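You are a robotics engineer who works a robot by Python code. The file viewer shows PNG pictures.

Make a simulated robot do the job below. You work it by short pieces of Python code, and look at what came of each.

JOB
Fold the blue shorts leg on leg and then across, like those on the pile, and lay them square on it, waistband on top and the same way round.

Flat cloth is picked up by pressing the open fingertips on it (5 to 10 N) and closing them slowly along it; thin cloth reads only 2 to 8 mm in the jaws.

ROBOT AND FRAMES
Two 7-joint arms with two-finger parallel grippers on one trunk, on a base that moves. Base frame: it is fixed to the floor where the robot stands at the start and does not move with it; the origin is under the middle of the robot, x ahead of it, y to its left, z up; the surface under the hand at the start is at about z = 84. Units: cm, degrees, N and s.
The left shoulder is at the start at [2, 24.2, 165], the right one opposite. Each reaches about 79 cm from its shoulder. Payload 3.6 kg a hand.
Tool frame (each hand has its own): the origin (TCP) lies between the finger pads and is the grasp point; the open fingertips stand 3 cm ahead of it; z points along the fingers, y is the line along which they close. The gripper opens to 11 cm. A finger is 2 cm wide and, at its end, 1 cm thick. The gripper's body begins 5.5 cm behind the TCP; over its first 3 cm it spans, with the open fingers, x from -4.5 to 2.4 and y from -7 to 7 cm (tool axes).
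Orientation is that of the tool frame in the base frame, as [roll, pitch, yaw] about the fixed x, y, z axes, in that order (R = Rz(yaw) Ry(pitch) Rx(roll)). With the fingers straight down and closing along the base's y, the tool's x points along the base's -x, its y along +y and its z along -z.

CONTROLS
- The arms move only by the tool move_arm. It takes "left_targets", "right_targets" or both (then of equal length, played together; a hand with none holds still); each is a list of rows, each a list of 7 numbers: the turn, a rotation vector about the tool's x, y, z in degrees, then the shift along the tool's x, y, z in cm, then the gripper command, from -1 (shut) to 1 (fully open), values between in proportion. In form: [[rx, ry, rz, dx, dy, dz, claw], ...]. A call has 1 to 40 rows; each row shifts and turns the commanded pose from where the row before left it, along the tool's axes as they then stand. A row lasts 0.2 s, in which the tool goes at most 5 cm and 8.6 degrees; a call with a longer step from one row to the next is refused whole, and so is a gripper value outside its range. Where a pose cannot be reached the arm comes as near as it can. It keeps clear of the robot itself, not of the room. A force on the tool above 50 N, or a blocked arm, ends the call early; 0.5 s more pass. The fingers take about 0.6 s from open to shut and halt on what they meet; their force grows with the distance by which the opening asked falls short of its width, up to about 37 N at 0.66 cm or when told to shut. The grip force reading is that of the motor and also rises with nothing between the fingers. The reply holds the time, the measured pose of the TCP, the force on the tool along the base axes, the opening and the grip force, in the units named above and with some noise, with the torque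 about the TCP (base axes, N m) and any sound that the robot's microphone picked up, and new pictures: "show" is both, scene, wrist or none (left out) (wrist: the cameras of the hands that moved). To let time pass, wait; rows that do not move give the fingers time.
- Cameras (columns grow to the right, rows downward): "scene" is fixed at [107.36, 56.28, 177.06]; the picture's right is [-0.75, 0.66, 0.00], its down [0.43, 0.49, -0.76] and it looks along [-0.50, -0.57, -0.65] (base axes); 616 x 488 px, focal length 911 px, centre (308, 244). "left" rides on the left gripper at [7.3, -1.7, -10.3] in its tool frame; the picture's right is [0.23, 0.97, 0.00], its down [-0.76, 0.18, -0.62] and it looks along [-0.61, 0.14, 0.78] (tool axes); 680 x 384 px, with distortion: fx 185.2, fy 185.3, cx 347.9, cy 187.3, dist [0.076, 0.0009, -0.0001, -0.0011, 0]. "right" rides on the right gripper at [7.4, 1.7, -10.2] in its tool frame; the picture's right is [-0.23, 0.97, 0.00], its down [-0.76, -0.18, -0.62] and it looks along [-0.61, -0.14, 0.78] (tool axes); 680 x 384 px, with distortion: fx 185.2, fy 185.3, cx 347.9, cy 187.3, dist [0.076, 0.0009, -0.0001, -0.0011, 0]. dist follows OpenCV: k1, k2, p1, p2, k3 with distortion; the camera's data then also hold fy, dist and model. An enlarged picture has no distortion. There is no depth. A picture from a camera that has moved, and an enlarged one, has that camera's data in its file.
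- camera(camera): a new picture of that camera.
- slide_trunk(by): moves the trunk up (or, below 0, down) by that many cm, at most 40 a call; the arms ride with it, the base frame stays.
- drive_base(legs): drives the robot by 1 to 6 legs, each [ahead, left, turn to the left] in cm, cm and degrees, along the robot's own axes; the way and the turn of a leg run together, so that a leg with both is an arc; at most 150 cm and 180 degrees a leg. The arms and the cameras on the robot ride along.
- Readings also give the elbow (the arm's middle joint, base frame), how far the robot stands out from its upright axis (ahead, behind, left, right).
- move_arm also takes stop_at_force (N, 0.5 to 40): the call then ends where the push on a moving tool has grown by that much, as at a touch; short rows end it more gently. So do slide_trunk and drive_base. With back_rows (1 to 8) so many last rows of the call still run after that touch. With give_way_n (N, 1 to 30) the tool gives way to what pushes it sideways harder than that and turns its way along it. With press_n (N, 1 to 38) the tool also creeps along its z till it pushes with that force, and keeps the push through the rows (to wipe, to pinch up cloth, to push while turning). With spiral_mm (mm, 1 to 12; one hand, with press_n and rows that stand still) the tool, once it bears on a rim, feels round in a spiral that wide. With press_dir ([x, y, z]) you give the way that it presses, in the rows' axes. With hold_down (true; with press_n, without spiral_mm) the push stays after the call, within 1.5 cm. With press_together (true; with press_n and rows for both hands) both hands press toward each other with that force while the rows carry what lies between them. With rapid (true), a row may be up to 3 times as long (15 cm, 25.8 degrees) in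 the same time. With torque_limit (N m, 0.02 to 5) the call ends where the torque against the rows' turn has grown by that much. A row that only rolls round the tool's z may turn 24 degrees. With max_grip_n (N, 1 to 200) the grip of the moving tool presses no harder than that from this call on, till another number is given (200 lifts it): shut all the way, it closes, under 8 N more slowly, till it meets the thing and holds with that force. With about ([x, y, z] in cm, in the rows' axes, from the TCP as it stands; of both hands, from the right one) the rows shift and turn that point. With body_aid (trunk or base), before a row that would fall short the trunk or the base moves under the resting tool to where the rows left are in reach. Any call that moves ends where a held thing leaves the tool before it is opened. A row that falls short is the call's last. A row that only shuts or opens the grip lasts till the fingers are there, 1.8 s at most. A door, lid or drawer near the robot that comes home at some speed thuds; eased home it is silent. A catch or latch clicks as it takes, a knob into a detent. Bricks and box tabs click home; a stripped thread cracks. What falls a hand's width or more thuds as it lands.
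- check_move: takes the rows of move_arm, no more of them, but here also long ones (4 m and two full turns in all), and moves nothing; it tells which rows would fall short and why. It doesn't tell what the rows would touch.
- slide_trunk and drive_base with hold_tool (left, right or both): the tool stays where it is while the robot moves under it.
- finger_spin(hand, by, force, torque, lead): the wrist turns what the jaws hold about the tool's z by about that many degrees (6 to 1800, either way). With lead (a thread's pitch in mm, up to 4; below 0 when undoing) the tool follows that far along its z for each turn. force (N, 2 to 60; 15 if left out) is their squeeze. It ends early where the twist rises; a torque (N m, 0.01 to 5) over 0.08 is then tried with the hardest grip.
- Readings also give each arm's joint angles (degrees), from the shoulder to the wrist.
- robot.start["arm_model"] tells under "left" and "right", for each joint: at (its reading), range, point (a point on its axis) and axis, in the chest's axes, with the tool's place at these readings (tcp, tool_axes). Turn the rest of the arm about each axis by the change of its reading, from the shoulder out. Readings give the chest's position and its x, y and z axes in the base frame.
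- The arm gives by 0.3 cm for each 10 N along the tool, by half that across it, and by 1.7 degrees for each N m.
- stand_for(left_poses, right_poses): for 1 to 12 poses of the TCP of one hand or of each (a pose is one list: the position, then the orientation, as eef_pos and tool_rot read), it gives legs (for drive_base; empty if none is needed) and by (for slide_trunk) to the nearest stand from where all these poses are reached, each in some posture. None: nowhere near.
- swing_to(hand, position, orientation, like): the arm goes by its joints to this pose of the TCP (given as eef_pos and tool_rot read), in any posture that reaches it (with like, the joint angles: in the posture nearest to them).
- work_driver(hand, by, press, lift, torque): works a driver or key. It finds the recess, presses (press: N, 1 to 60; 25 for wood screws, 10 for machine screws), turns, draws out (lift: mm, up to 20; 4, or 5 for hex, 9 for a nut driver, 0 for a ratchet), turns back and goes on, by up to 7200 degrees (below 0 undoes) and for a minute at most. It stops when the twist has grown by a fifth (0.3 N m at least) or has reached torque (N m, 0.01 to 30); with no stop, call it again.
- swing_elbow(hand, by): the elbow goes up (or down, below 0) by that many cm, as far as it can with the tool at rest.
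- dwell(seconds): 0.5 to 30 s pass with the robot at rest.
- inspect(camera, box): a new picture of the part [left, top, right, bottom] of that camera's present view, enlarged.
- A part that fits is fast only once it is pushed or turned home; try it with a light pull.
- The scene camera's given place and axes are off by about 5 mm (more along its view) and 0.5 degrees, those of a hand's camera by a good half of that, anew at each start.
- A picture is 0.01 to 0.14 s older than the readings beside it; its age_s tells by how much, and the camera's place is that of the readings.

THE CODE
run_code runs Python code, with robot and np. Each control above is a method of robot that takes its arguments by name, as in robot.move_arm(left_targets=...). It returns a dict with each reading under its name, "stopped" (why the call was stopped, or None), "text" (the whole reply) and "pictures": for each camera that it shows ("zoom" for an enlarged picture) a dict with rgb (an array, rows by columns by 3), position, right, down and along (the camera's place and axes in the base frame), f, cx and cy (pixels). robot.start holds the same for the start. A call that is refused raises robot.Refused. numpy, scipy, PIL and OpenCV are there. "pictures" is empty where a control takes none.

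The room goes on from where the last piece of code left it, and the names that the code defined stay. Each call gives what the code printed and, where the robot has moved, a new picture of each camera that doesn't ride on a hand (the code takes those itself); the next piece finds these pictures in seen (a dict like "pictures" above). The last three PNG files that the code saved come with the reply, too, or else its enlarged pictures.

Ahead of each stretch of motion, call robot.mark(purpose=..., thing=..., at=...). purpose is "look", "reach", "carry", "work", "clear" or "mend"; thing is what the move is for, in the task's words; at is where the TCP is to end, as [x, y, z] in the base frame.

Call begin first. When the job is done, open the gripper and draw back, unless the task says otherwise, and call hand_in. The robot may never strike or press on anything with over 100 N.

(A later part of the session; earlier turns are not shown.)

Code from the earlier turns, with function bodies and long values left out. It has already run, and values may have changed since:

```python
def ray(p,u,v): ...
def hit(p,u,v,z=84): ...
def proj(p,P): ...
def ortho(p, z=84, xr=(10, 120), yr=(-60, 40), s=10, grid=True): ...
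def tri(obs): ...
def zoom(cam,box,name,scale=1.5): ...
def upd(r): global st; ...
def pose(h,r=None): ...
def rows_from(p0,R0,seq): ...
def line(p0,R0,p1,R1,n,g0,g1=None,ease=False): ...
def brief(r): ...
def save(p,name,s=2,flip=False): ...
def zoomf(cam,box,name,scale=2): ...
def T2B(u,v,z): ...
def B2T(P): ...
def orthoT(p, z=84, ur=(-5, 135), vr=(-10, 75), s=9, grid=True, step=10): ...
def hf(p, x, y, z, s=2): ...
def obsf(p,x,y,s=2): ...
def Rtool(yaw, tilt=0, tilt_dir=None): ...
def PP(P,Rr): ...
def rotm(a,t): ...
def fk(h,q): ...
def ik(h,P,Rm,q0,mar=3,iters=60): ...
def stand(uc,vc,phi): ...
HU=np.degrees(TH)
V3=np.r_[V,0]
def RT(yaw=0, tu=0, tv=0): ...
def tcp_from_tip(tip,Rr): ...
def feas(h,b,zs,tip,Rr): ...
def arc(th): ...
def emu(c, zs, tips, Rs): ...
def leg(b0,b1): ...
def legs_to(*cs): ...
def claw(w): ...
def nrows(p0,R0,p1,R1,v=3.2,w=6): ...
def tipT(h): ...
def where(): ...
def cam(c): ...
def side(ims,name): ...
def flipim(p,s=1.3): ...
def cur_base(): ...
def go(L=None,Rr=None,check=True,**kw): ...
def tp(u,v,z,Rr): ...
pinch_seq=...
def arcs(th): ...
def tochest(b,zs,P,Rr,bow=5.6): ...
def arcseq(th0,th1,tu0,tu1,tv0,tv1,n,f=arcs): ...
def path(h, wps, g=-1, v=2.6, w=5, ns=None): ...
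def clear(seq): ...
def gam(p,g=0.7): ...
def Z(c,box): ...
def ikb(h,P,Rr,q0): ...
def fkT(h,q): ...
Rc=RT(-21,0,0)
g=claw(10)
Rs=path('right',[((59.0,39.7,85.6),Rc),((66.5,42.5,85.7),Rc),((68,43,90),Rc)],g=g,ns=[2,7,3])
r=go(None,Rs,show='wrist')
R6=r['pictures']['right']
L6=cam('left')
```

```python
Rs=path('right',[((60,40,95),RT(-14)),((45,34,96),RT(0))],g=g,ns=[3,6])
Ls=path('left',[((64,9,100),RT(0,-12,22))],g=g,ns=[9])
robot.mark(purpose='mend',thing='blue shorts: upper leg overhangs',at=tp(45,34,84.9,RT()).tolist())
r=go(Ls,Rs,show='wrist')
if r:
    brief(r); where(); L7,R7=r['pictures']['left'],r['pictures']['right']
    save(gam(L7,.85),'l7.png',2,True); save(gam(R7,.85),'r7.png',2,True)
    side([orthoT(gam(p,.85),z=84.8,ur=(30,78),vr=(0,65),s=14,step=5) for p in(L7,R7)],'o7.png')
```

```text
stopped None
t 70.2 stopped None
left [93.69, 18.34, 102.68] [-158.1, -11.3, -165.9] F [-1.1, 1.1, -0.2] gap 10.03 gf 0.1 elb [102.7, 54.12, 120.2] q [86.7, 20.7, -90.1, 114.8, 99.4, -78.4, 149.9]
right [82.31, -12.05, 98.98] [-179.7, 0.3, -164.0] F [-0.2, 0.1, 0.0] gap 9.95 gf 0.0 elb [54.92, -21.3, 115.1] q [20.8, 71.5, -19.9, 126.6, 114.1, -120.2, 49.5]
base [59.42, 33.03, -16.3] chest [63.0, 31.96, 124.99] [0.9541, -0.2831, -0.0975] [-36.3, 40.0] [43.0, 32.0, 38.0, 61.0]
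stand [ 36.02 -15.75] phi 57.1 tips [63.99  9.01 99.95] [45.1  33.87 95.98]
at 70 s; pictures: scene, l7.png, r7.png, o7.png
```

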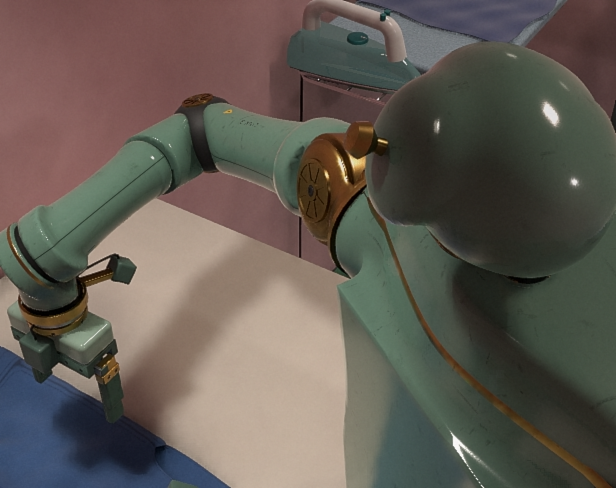

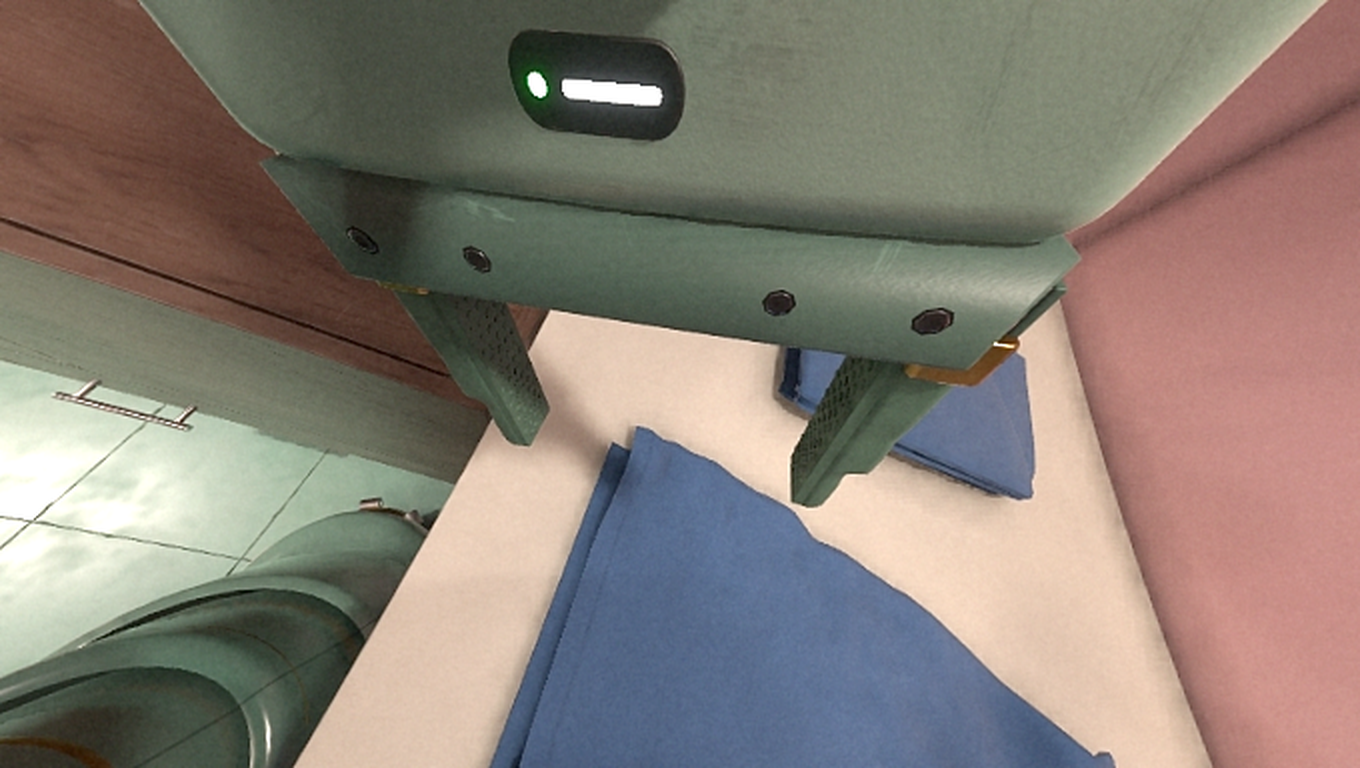

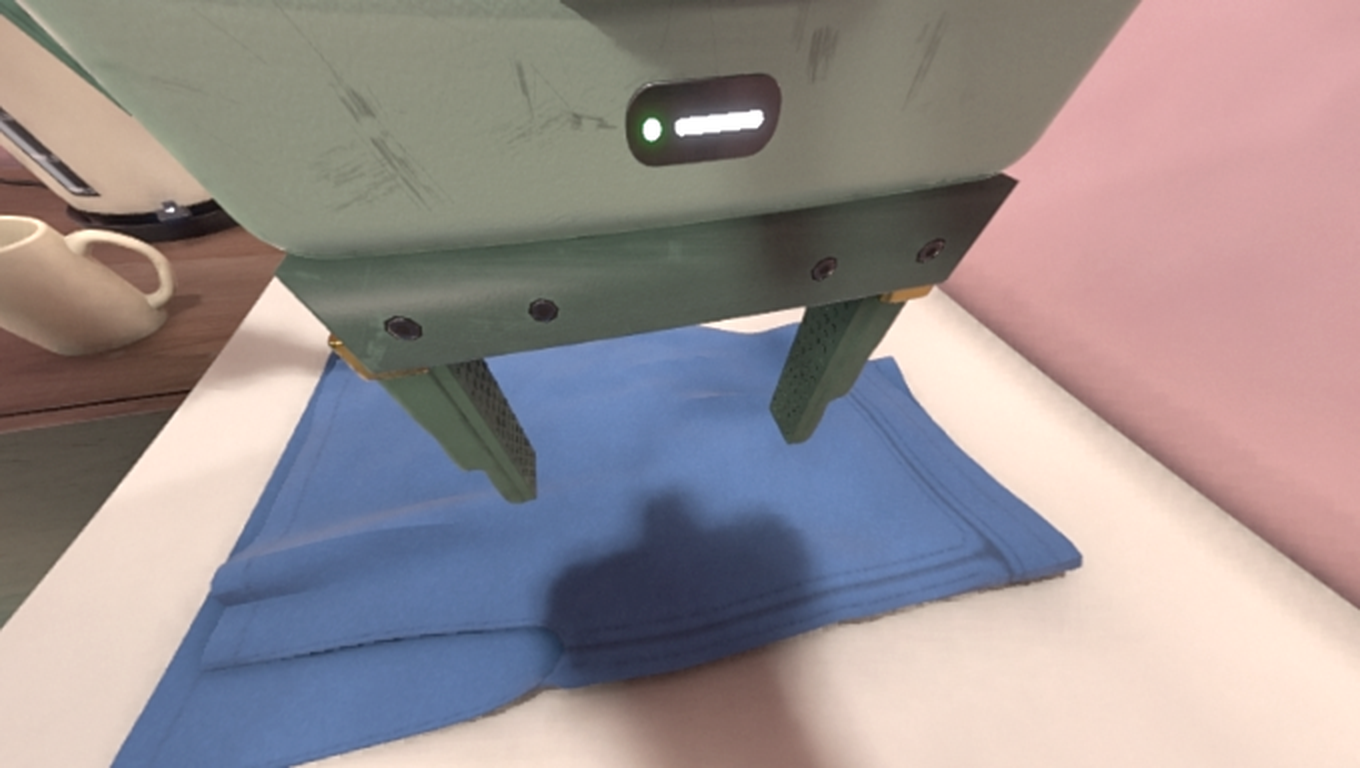

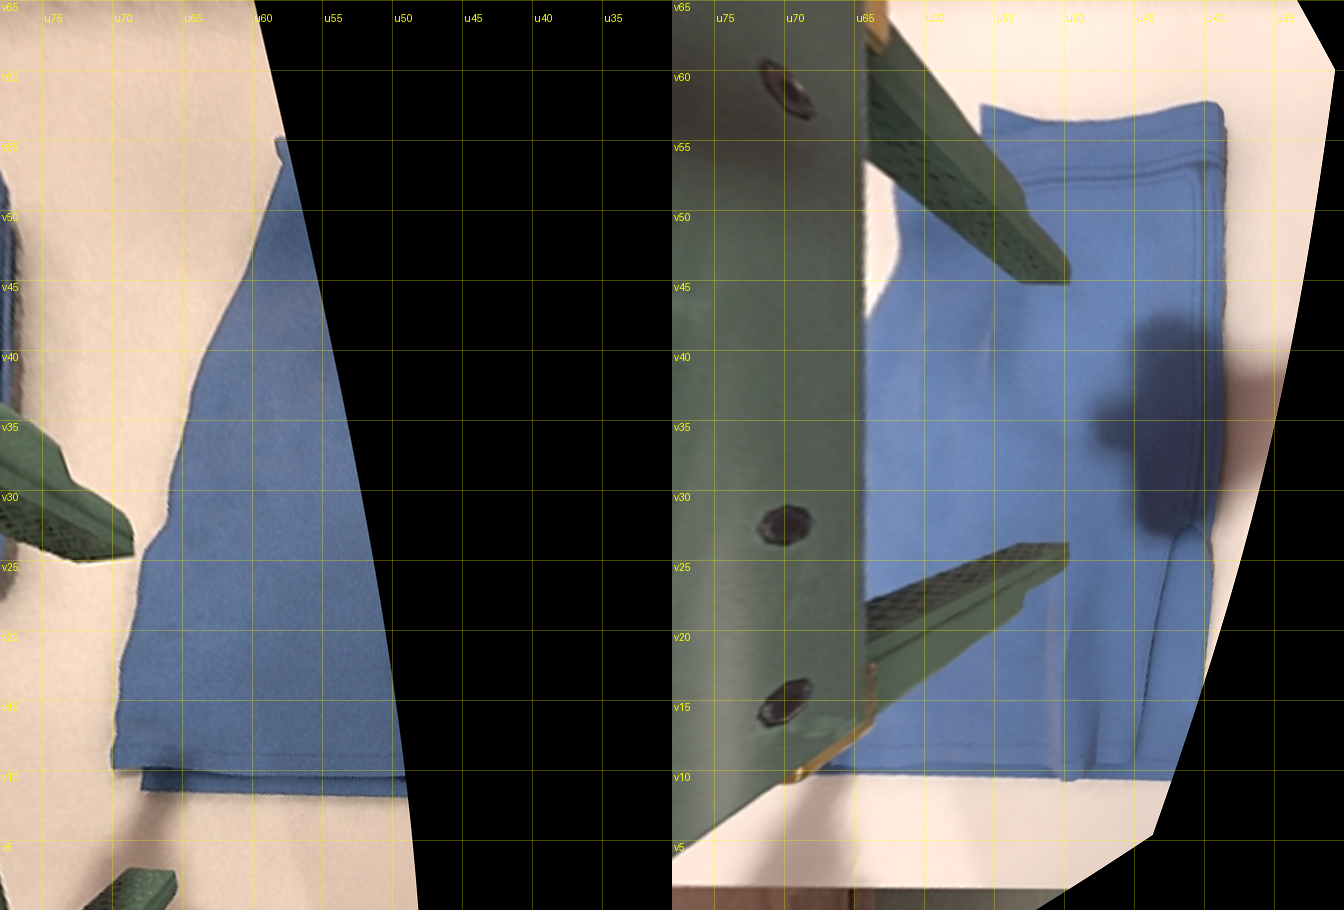

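```python
robot.mark(purpose='mend',thing='blue shorts: upper leg overhangs',at=tp(43.3,31,84.9,RT()).tolist())
r=go(None,path('right',[((46.2,31,85.6),RT(0),1)],g=g,ns=[5]))
if r:
    r=go(None,path('right',[((46.2,31,84.5),RT(0))],g=1,ns=[8]),stop_at_force=1.2); where(); print(r['right_contact_force'])
    z0=tipT('right')[2]
    r=go(None,path('right',[((43.4,31,z0),RT(0))],g=1,ns=[6]),show='wrist'); where(); print(r['right_contact_force'])
    L8=cam('left'); save(gam(r['pictures']['right'],.85),'r8.png',2,True)
    side([orthoT(gam(p,.85),z=84.8,ur=(30,78),vr=(0,65),s=14,step=5) for p in(L8,cam('scene'))],'o8.png')
```

```text
stopped None
stopped stopped in row 8 (right hand): the force on the tool changed by as much as was asked; the commanded pose now lies on the row's line, as far along as the tool got
stand [ 35.99 -15.78] phi 57.1 tips [ 64.02   9.05 100.02] [46.15 31.03 84.91]
[-0.2, 0.0, 0.8]
stopped None
stand [ 35.99 -15.78] phi 57.1 tips [ 64.02   9.05 100.02] [43.39 31.   84.93]
[1.1, 0.1, 1.0]
at 75 s; pictures: scene, r8.png, o8.png
```

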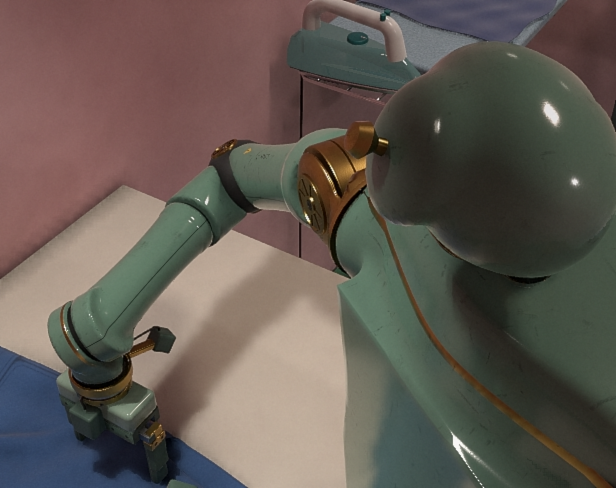

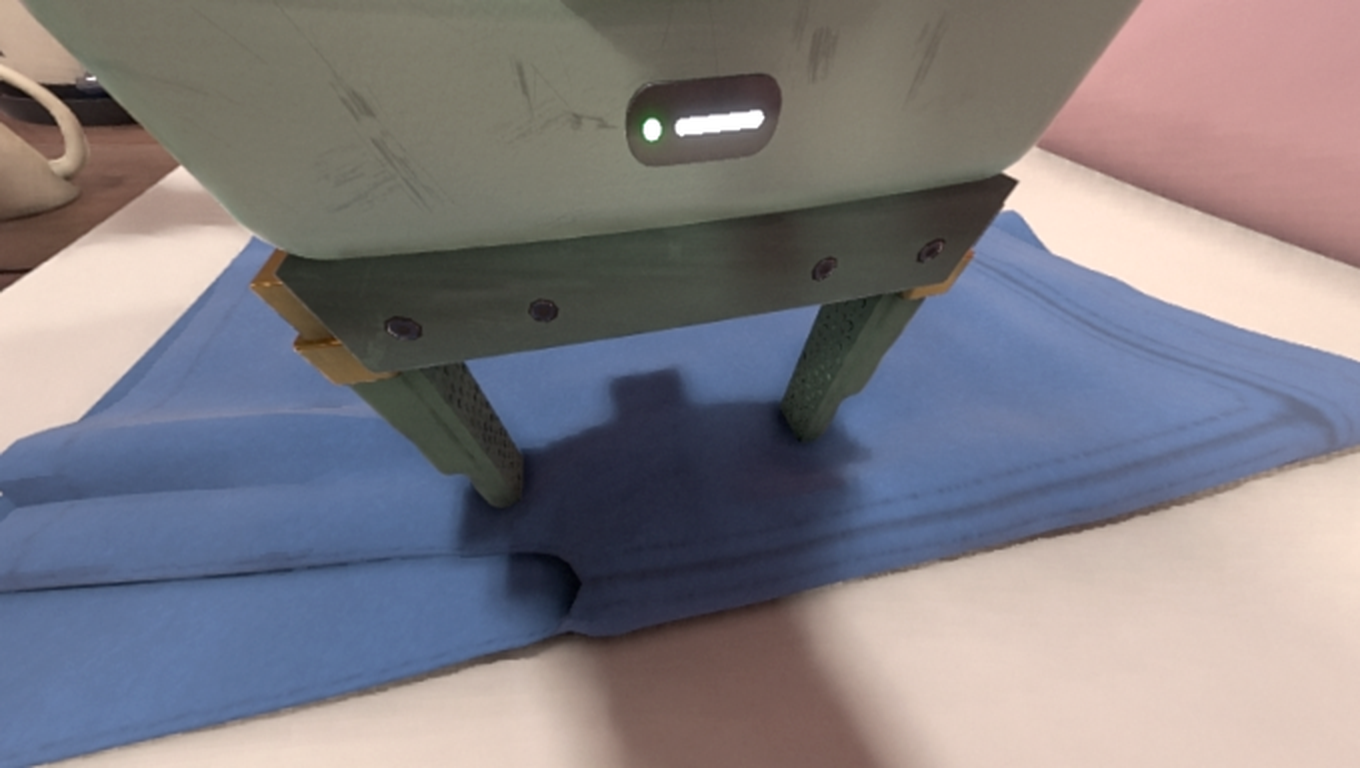

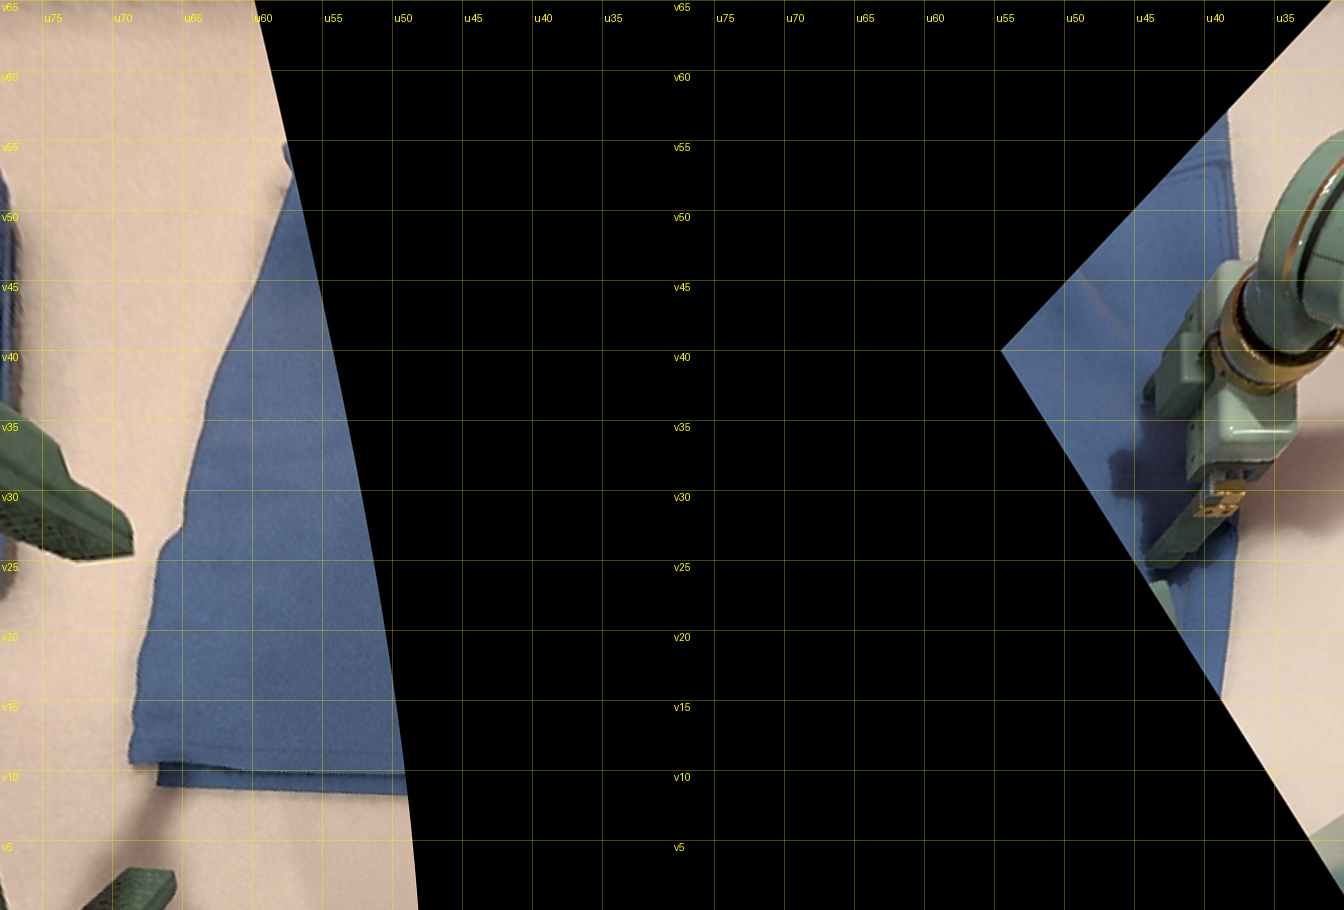

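```python
Rs=path('right',[((43.5,31.5,88),RT(0),1),((46,48,97),RT(0),claw(7))],g=1,ns=[2,7])
robot.mark(purpose='reach',thing='blue shorts, waistband',at=Rs[-1][0].tolist())
r=go(None,Rs,show='wrist')
if r:
    brief(r); where(); R9=r['pictures']['right']
    z=Z('right',[230,30,450,230]); save(gam(z,.8),'r9.png',2,True)
    side([orthoT(gam(p,.85),z=84.8,ur=(30,78),vr=(0,65),s=14,step=5) for p in(R9,cam('scene'))],'o9.png')
    save(gam(Z('scene',[0,320,280,488]),.8),'s9.png',2)
```

```text
stopped None
t 77.5 stopped None
left [93.72, 18.3, 102.75] [-158.2, -11.3, -165.9] F [-1.3, 1.4, -0.1] gap 10.03 gf 0.1 elb [102.71, 53.99, 120.29] q [86.9, 20.6, -90.1, 114.6, 99.6, -78.4, 149.8]
right [87.22, -25.49, 99.91] [179.7, -0.1, -163.8] F [0.0, 0.0, -0.4] gap 6.99 gf 0.0 elb [59.09, -21.12, 113.9] q [35.8, 64.9, -21.3, 94.1, 115.1, -128.3, 26.2]
base [59.41, 33.03, -16.3] chest [62.95, 31.98, 125.0] [0.9541, -0.2832, -0.097] [-36.3, 40.0] [49.0, 32.0, 38.0, 59.0]
stand [ 35.99 -15.77] phi 57.1 tips [ 64.01   9.05 100.02] [46.   48.12 96.91]
at 77 s; pictures: scene, r9.png, o9.png, s9.png
```

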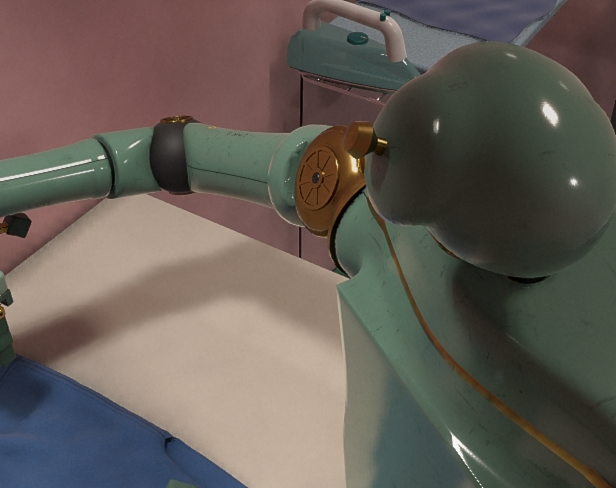

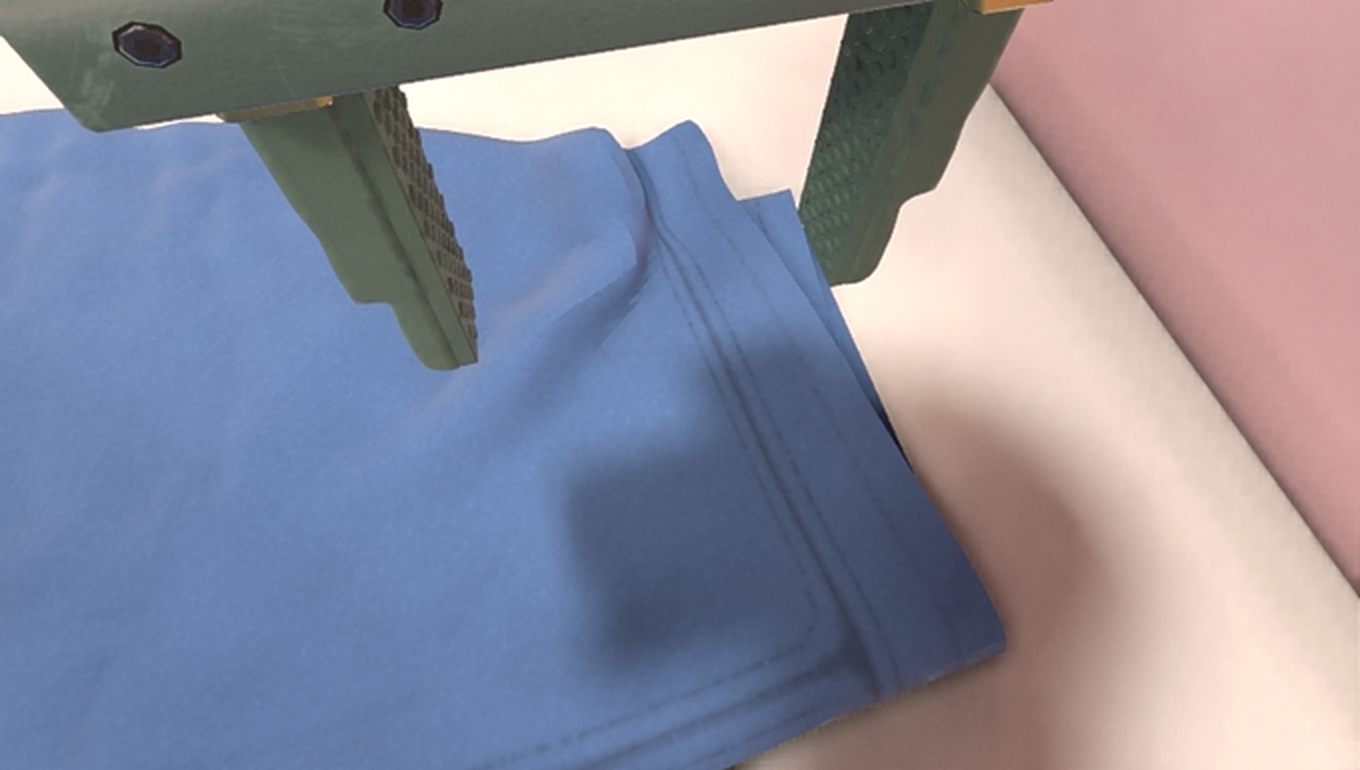

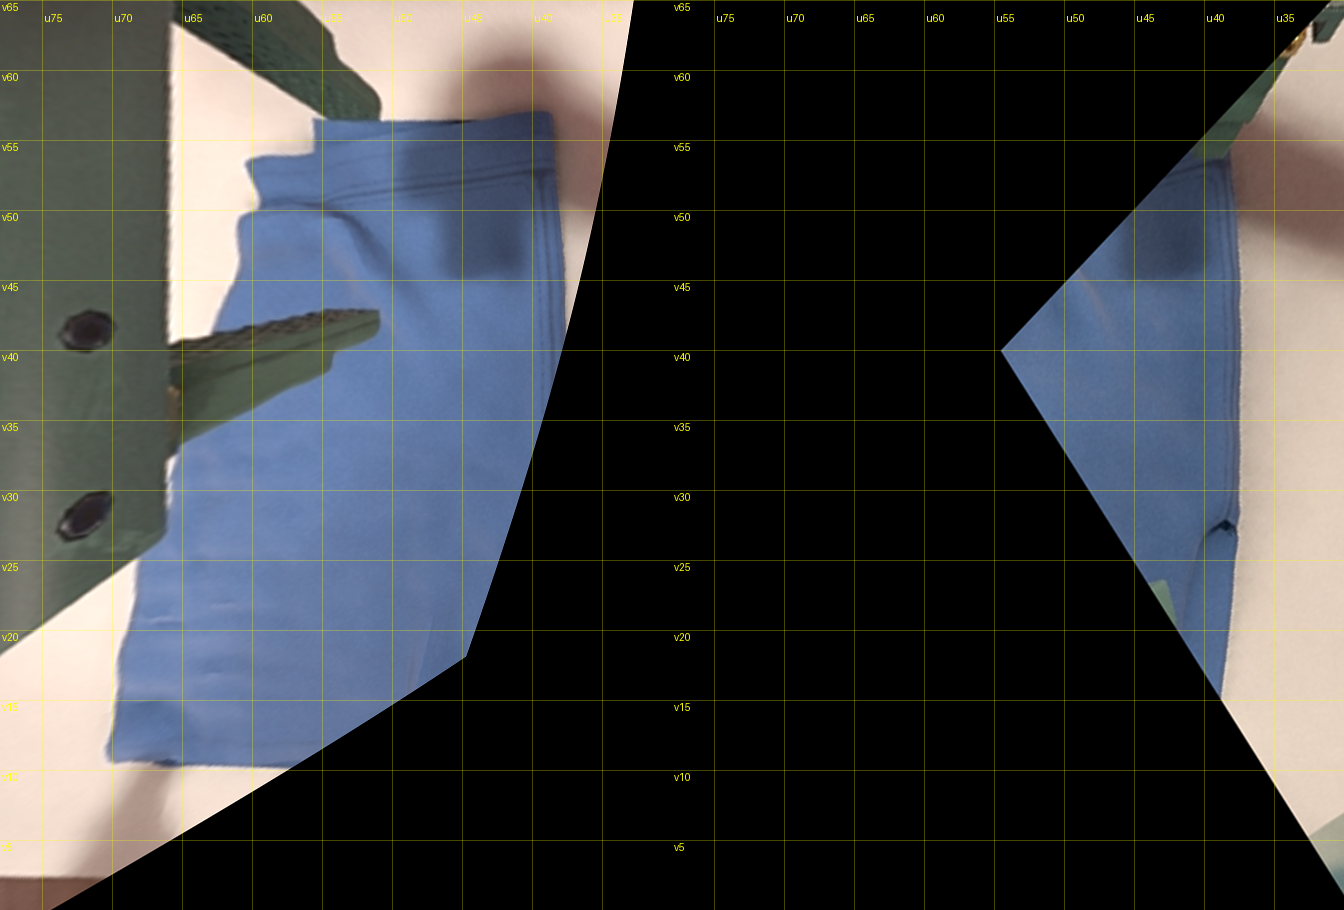

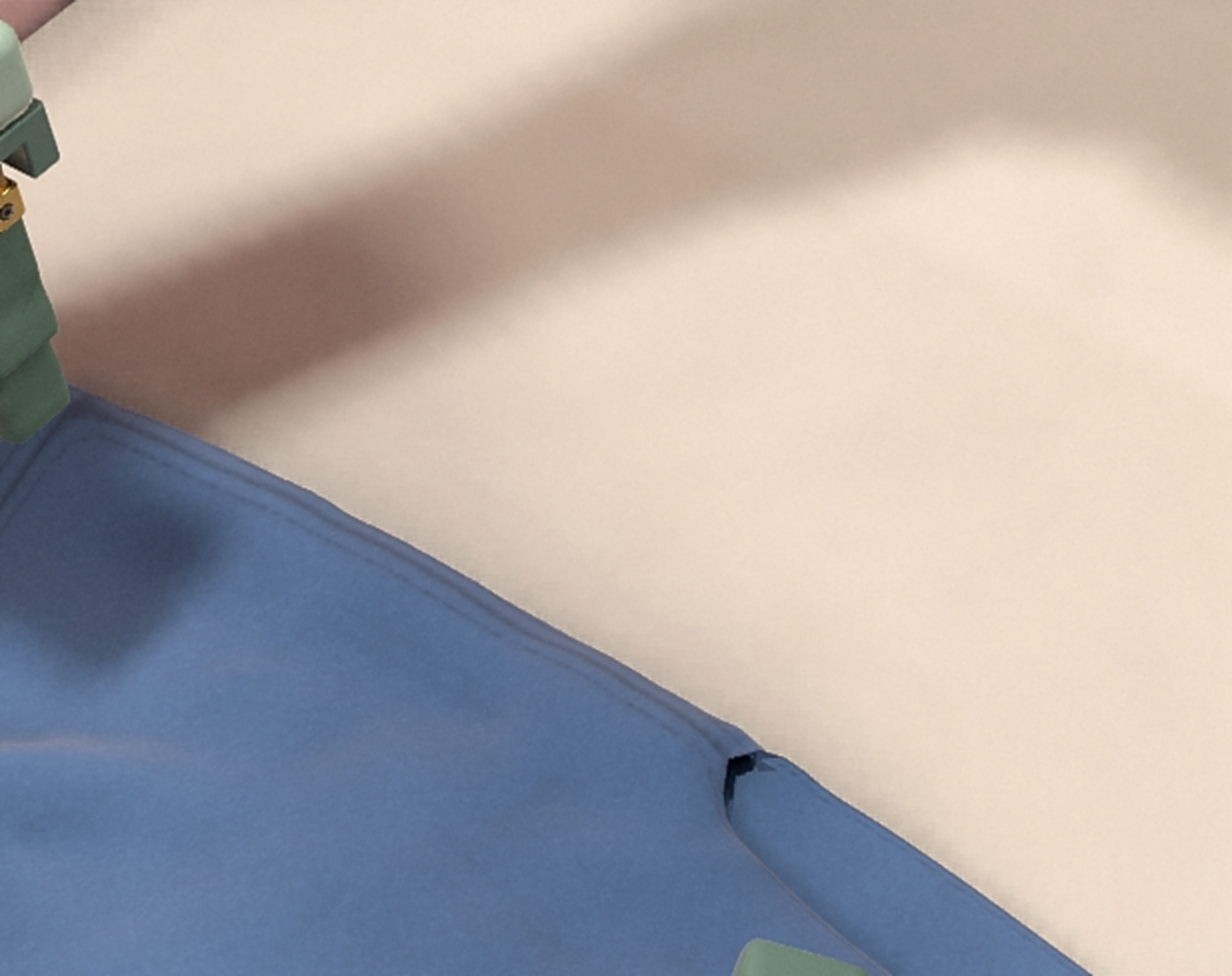

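```python
def chk(L=None,Rr=None):
    a={}
    if L is not None: a['left_targets']=rows_from(*pose('left'),L)
    if Rr is not None: a['right_targets']=rows_from(*pose('right'),Rr)
    return robot.check_move(**a)['text']
for yaw,t in [(0,40),(-15,45),(-25,45),(0,50)]:
    Rl=Rtool(HU+yaw,-t)
    Ls=path('left',[((53,14.5,88),Rl,claw(6)),((53,14.5,85.4),Rl),((40.5,14,85.4),Rl),((41,14,90),Rl)],g=claw(10))
    print(yaw,t,len(Ls),clear(Ls),chk(Ls))
# heights of the rucks from two views
P,e=tri([obsf(z,690,121),obsf(R6,962,515)]); print('top waist corner',B2T(P),e)
P,e=tri([obsf(z,791,190),obsf(R6,1090,567)]); print('bottom waist corner',B2T(P),e)
```

```text
0 40 16 89.0 every row is in reach
-15 45 17 88.2 every row is in reach
-25 45 19 88.2 left hand would fall short: row 11, 12, 15, 16, 17 (row 11: joint 2 at its end (1 is at the shoulder); short by 0.4 cm and 1.0 degrees; no clear posture reaches the last pose from here; it does with the base 0.0 cm ahead and -10.0 to the left; it does with the tool turned by [-10.0, 2.0, 11.0] degrees about the base axes; with body_aid the robot looks for a place from which the rows are in reach)
0 50 17 87.4 every row is in reach
top waist corner [59.57 53.22 86.22] [0.23, 0.23]
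bottom waist corner [55.63 56.51 85.04] [0.06, 0.06]
at 77 s; pictures: scene
```

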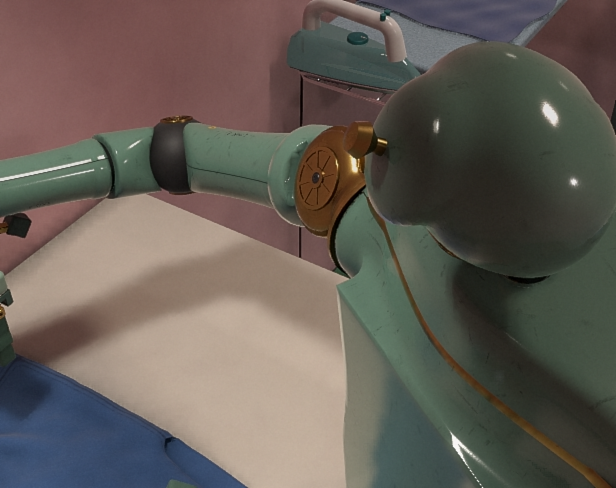

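```python
Rl=Rtool(HU,-40)
Ls=path('left',[((53,14.3,88),Rl,claw(6)),((52.5,14.3,86.2),Rl)],g=claw(10),ns=[8,2])
Rs=path('right',[((58.2,52.7,90),RT(),claw(4.4)),((58.3,52.7,88),RT())],g=claw(7),ns=[8,2])
robot.mark(purpose='mend',thing='blue shorts: upper waist corner and hem ruck',at=Rs[-1][0].tolist())
r=go(Ls,Rs,show='wrist')
if r:
    brief(r); where(); La,Ra=r['pictures']['left'],r['pictures']['right']
    zr=Z('right',[250,60,450,230]); save(gam(zr,.8),'ra.png',2,True); save(gam(La,.8),'la.png',2,True)
    side([orthoT(gam(La,.85),z=84.6,ur=(32,62),vr=(0,30),s=24,step=5),orthoT(gam(Ra,.85),z=85.5,ur=(42,72),vr=(35,65),s=24,step=5)],'oa.png')
```

```text
stopped None
t 80.0 stopped None
left [85.81, 9.39, 88.5] [-179.8, -39.9, -163.7] F [0.4, 1.7, -0.9] gap 6.03 gf 0.1 elb [95.49, 41.03, 109.6] q [66.1, -6.2, -91.9, 65.5, 126.9, -83.6, 120.9]
right [100.34, -26.39, 91.02] [180.0, 0.1, -163.3] F [-0.1, 0.1, 0.2] gap 4.4 gf 0.0 elb [73.91, -14.3, 110.21] q [56.0, 35.7, -27.9, 51.1, 82.0, -115.1, 0.9]
base [59.41, 33.03, -16.3] chest [62.96, 31.99, 124.99] [0.9541, -0.2832, -0.0972] [-36.3, 40.0] [62.0, 32.0, 30.0, 51.0]
stand [ 36.   -15.78] phi 57.1 tips [52.57 14.28 86.2 ] [58.34 52.7  88.02]
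at 80 s; pictures: scene, ra.png, la.png, oa.png
```

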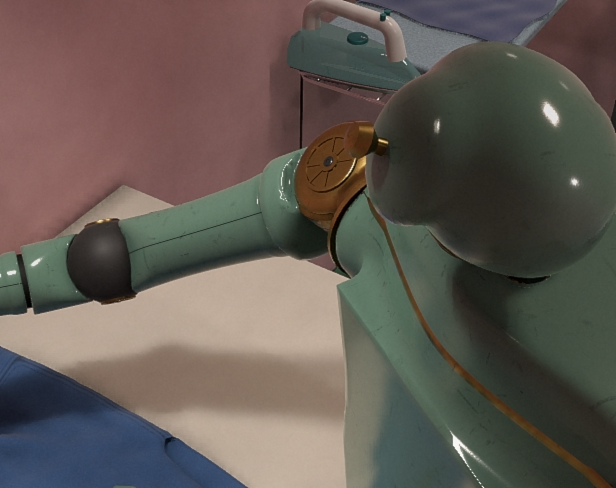

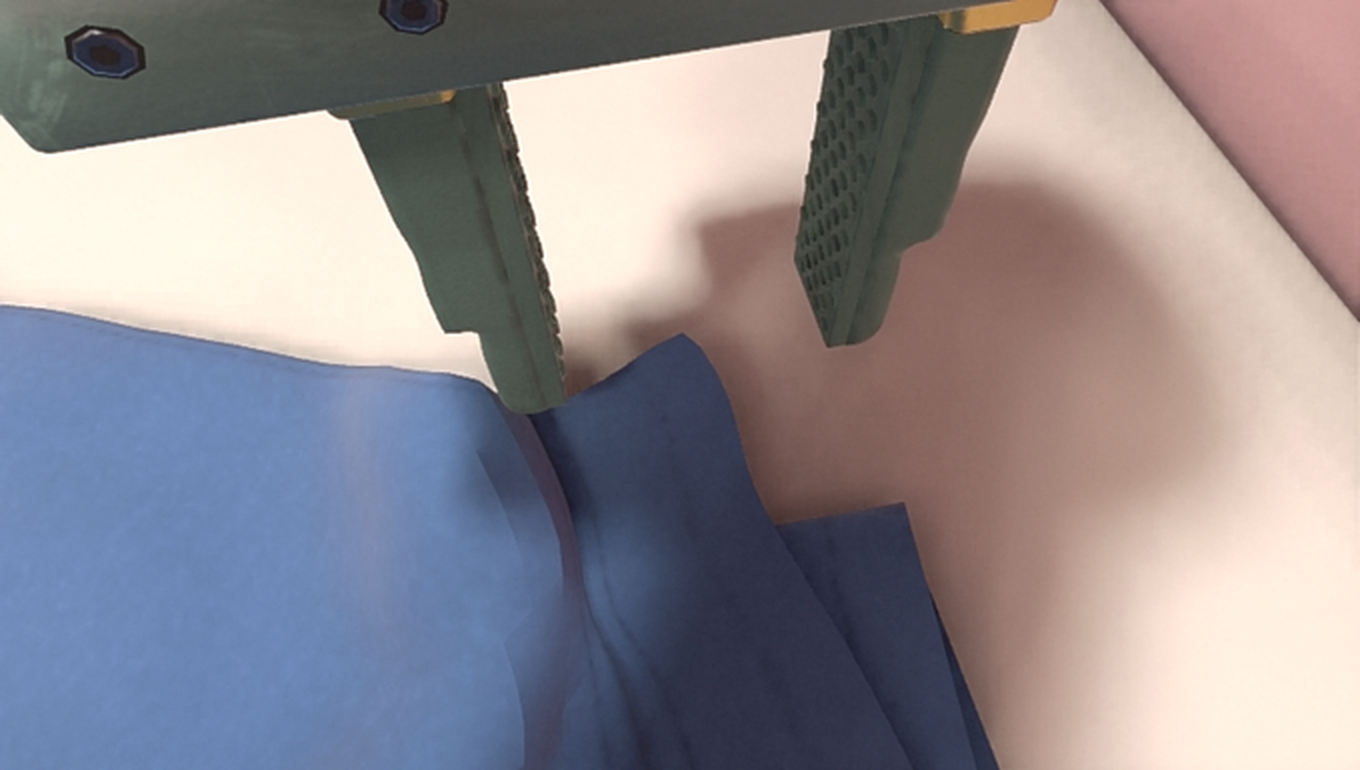

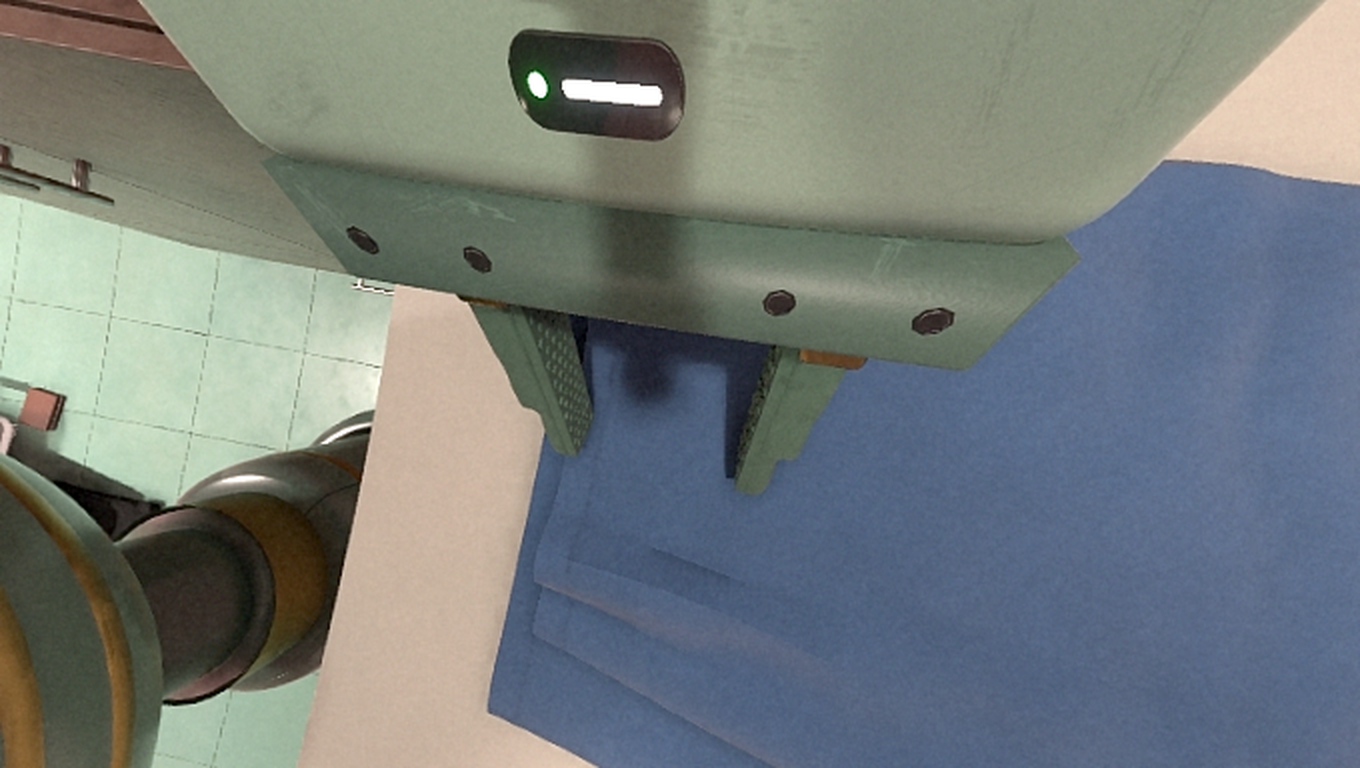

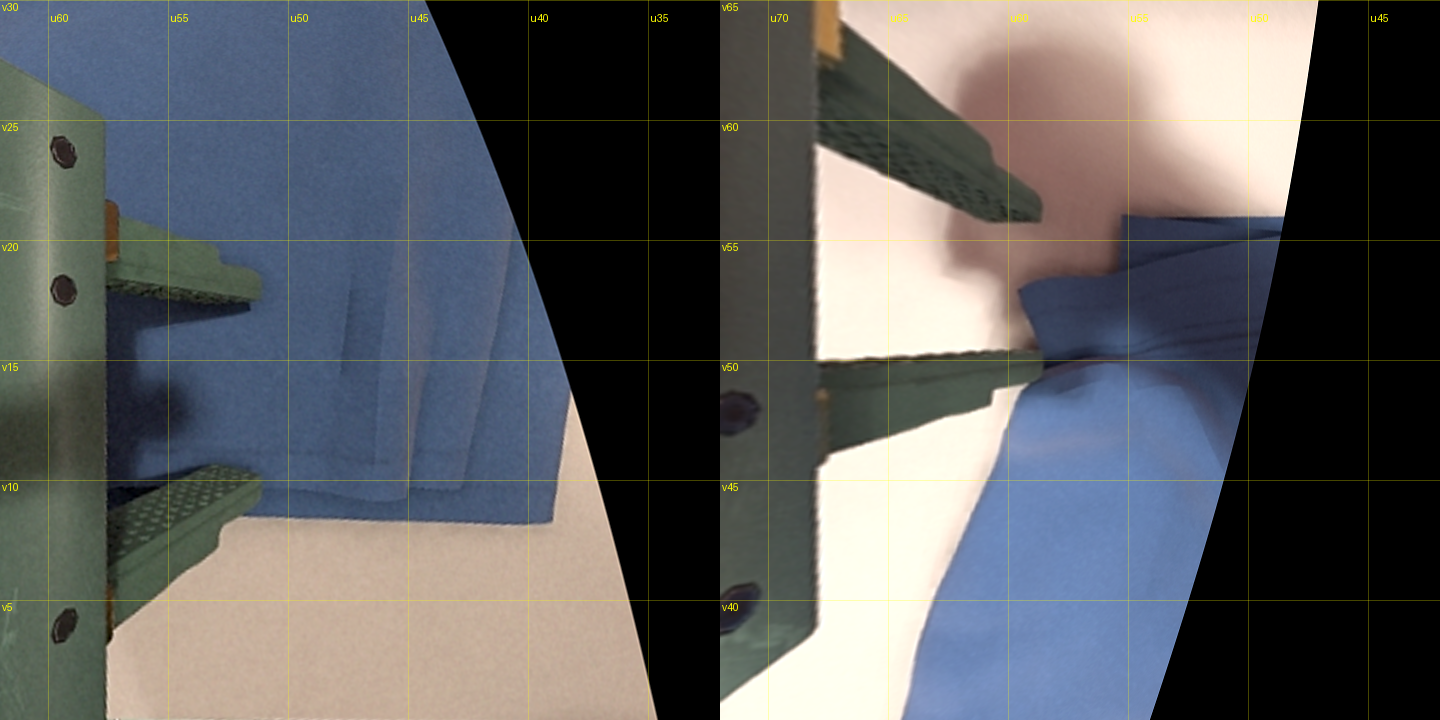

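```python
robot.mark(purpose='mend',thing='blue shorts: upper waist corner',at=tp(57.7,52.8,84.7,RT()).tolist())
r=go(None,path('right',[((57.7,52.8,85.0),RT())],g=claw(4.4),ns=[3]))
r=go(None,pinch_seq('right',4.4,-0.6*V3,nwait=5,nclose=8,nend=3),press_n=5,show='wrist'); where(); print(r['right_contact_force'],r['right_finger_gap'],r['right_finger_force'])
save(gam(Z('right',[250,60,450,230]),.8),'ra.png',2,True)
```

```text
stopped None
stopped None
stand [ 35.99 -15.8 ] phi 57.1 tips [52.59 14.26 86.22] [57.71 52.26 84.75]
[0.8, -0.1, 5.3] 0.67 9.4
at 90 s; pictures: scene, ra.png
```

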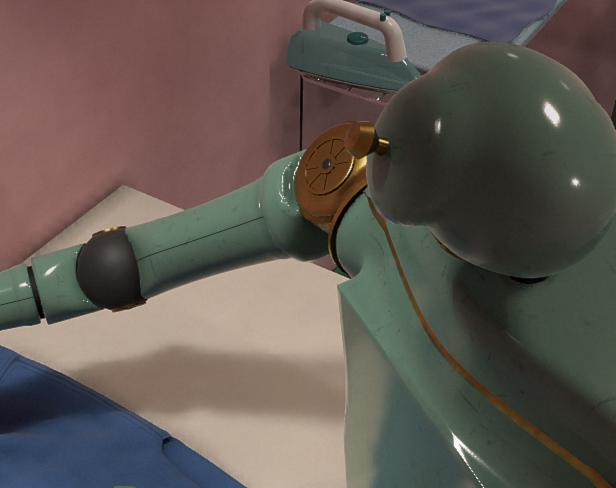

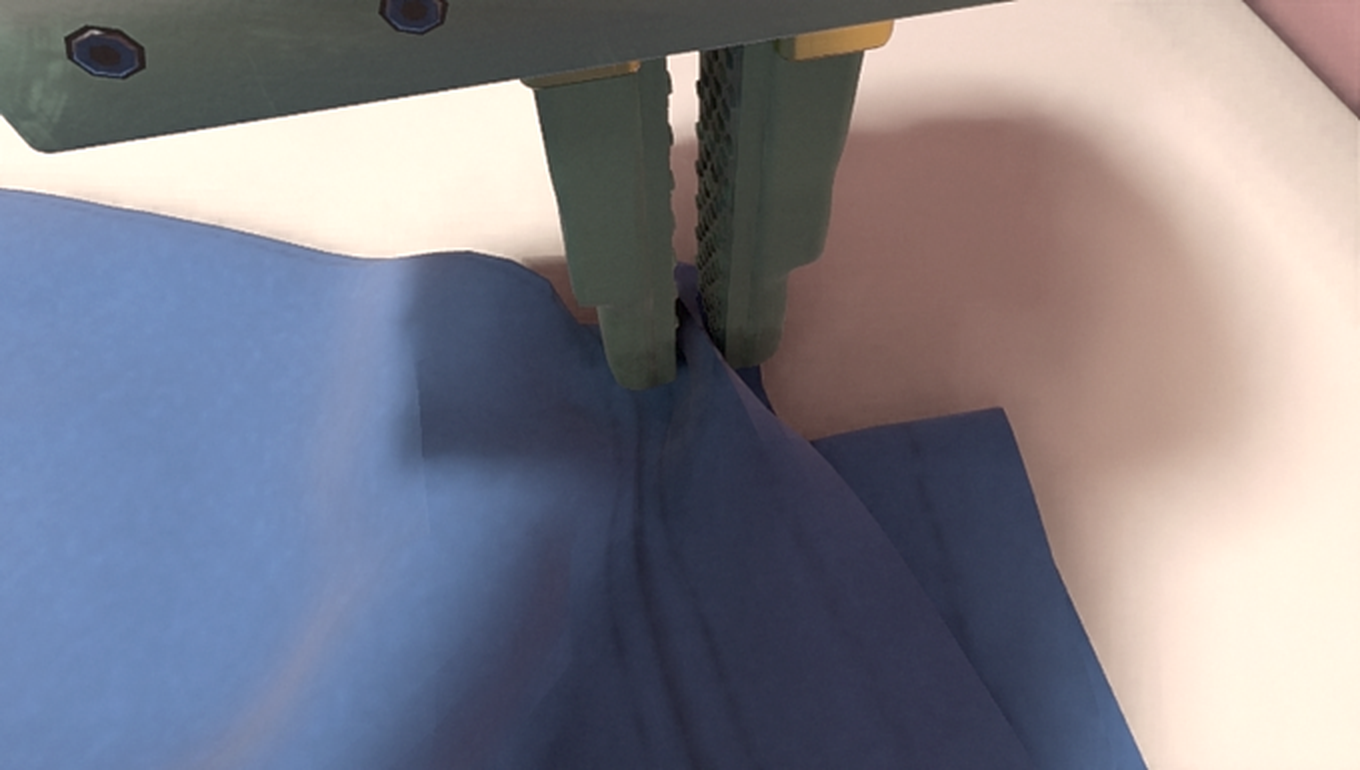

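```python
r=go(None,path('right',[((57.4,52.6,86.0),RT()),((54.3,54.0,86.0),RT())],g=-1,ns=[2,5]),show='wrist'); where()
Rb=r['pictures']['right']; save(gam(Rb,.8),'ra.png',2,True); save(gam(Z('scene',[0,320,280,488]),.8),'s9.png',2)
side([orthoT(gam(p,.85),z=85,ur=(32,67),vr=(25,62),s=20,step=5) for p in(Rb,cam('scene'))],'oa.png')
```

```text
stopped None
stand [ 36.   -15.76] phi 57.1 tips [52.56 14.25 86.17] [54.22 53.99 85.82]
at 92 s; pictures: scene, ra.png, s9.png, oa.png
```

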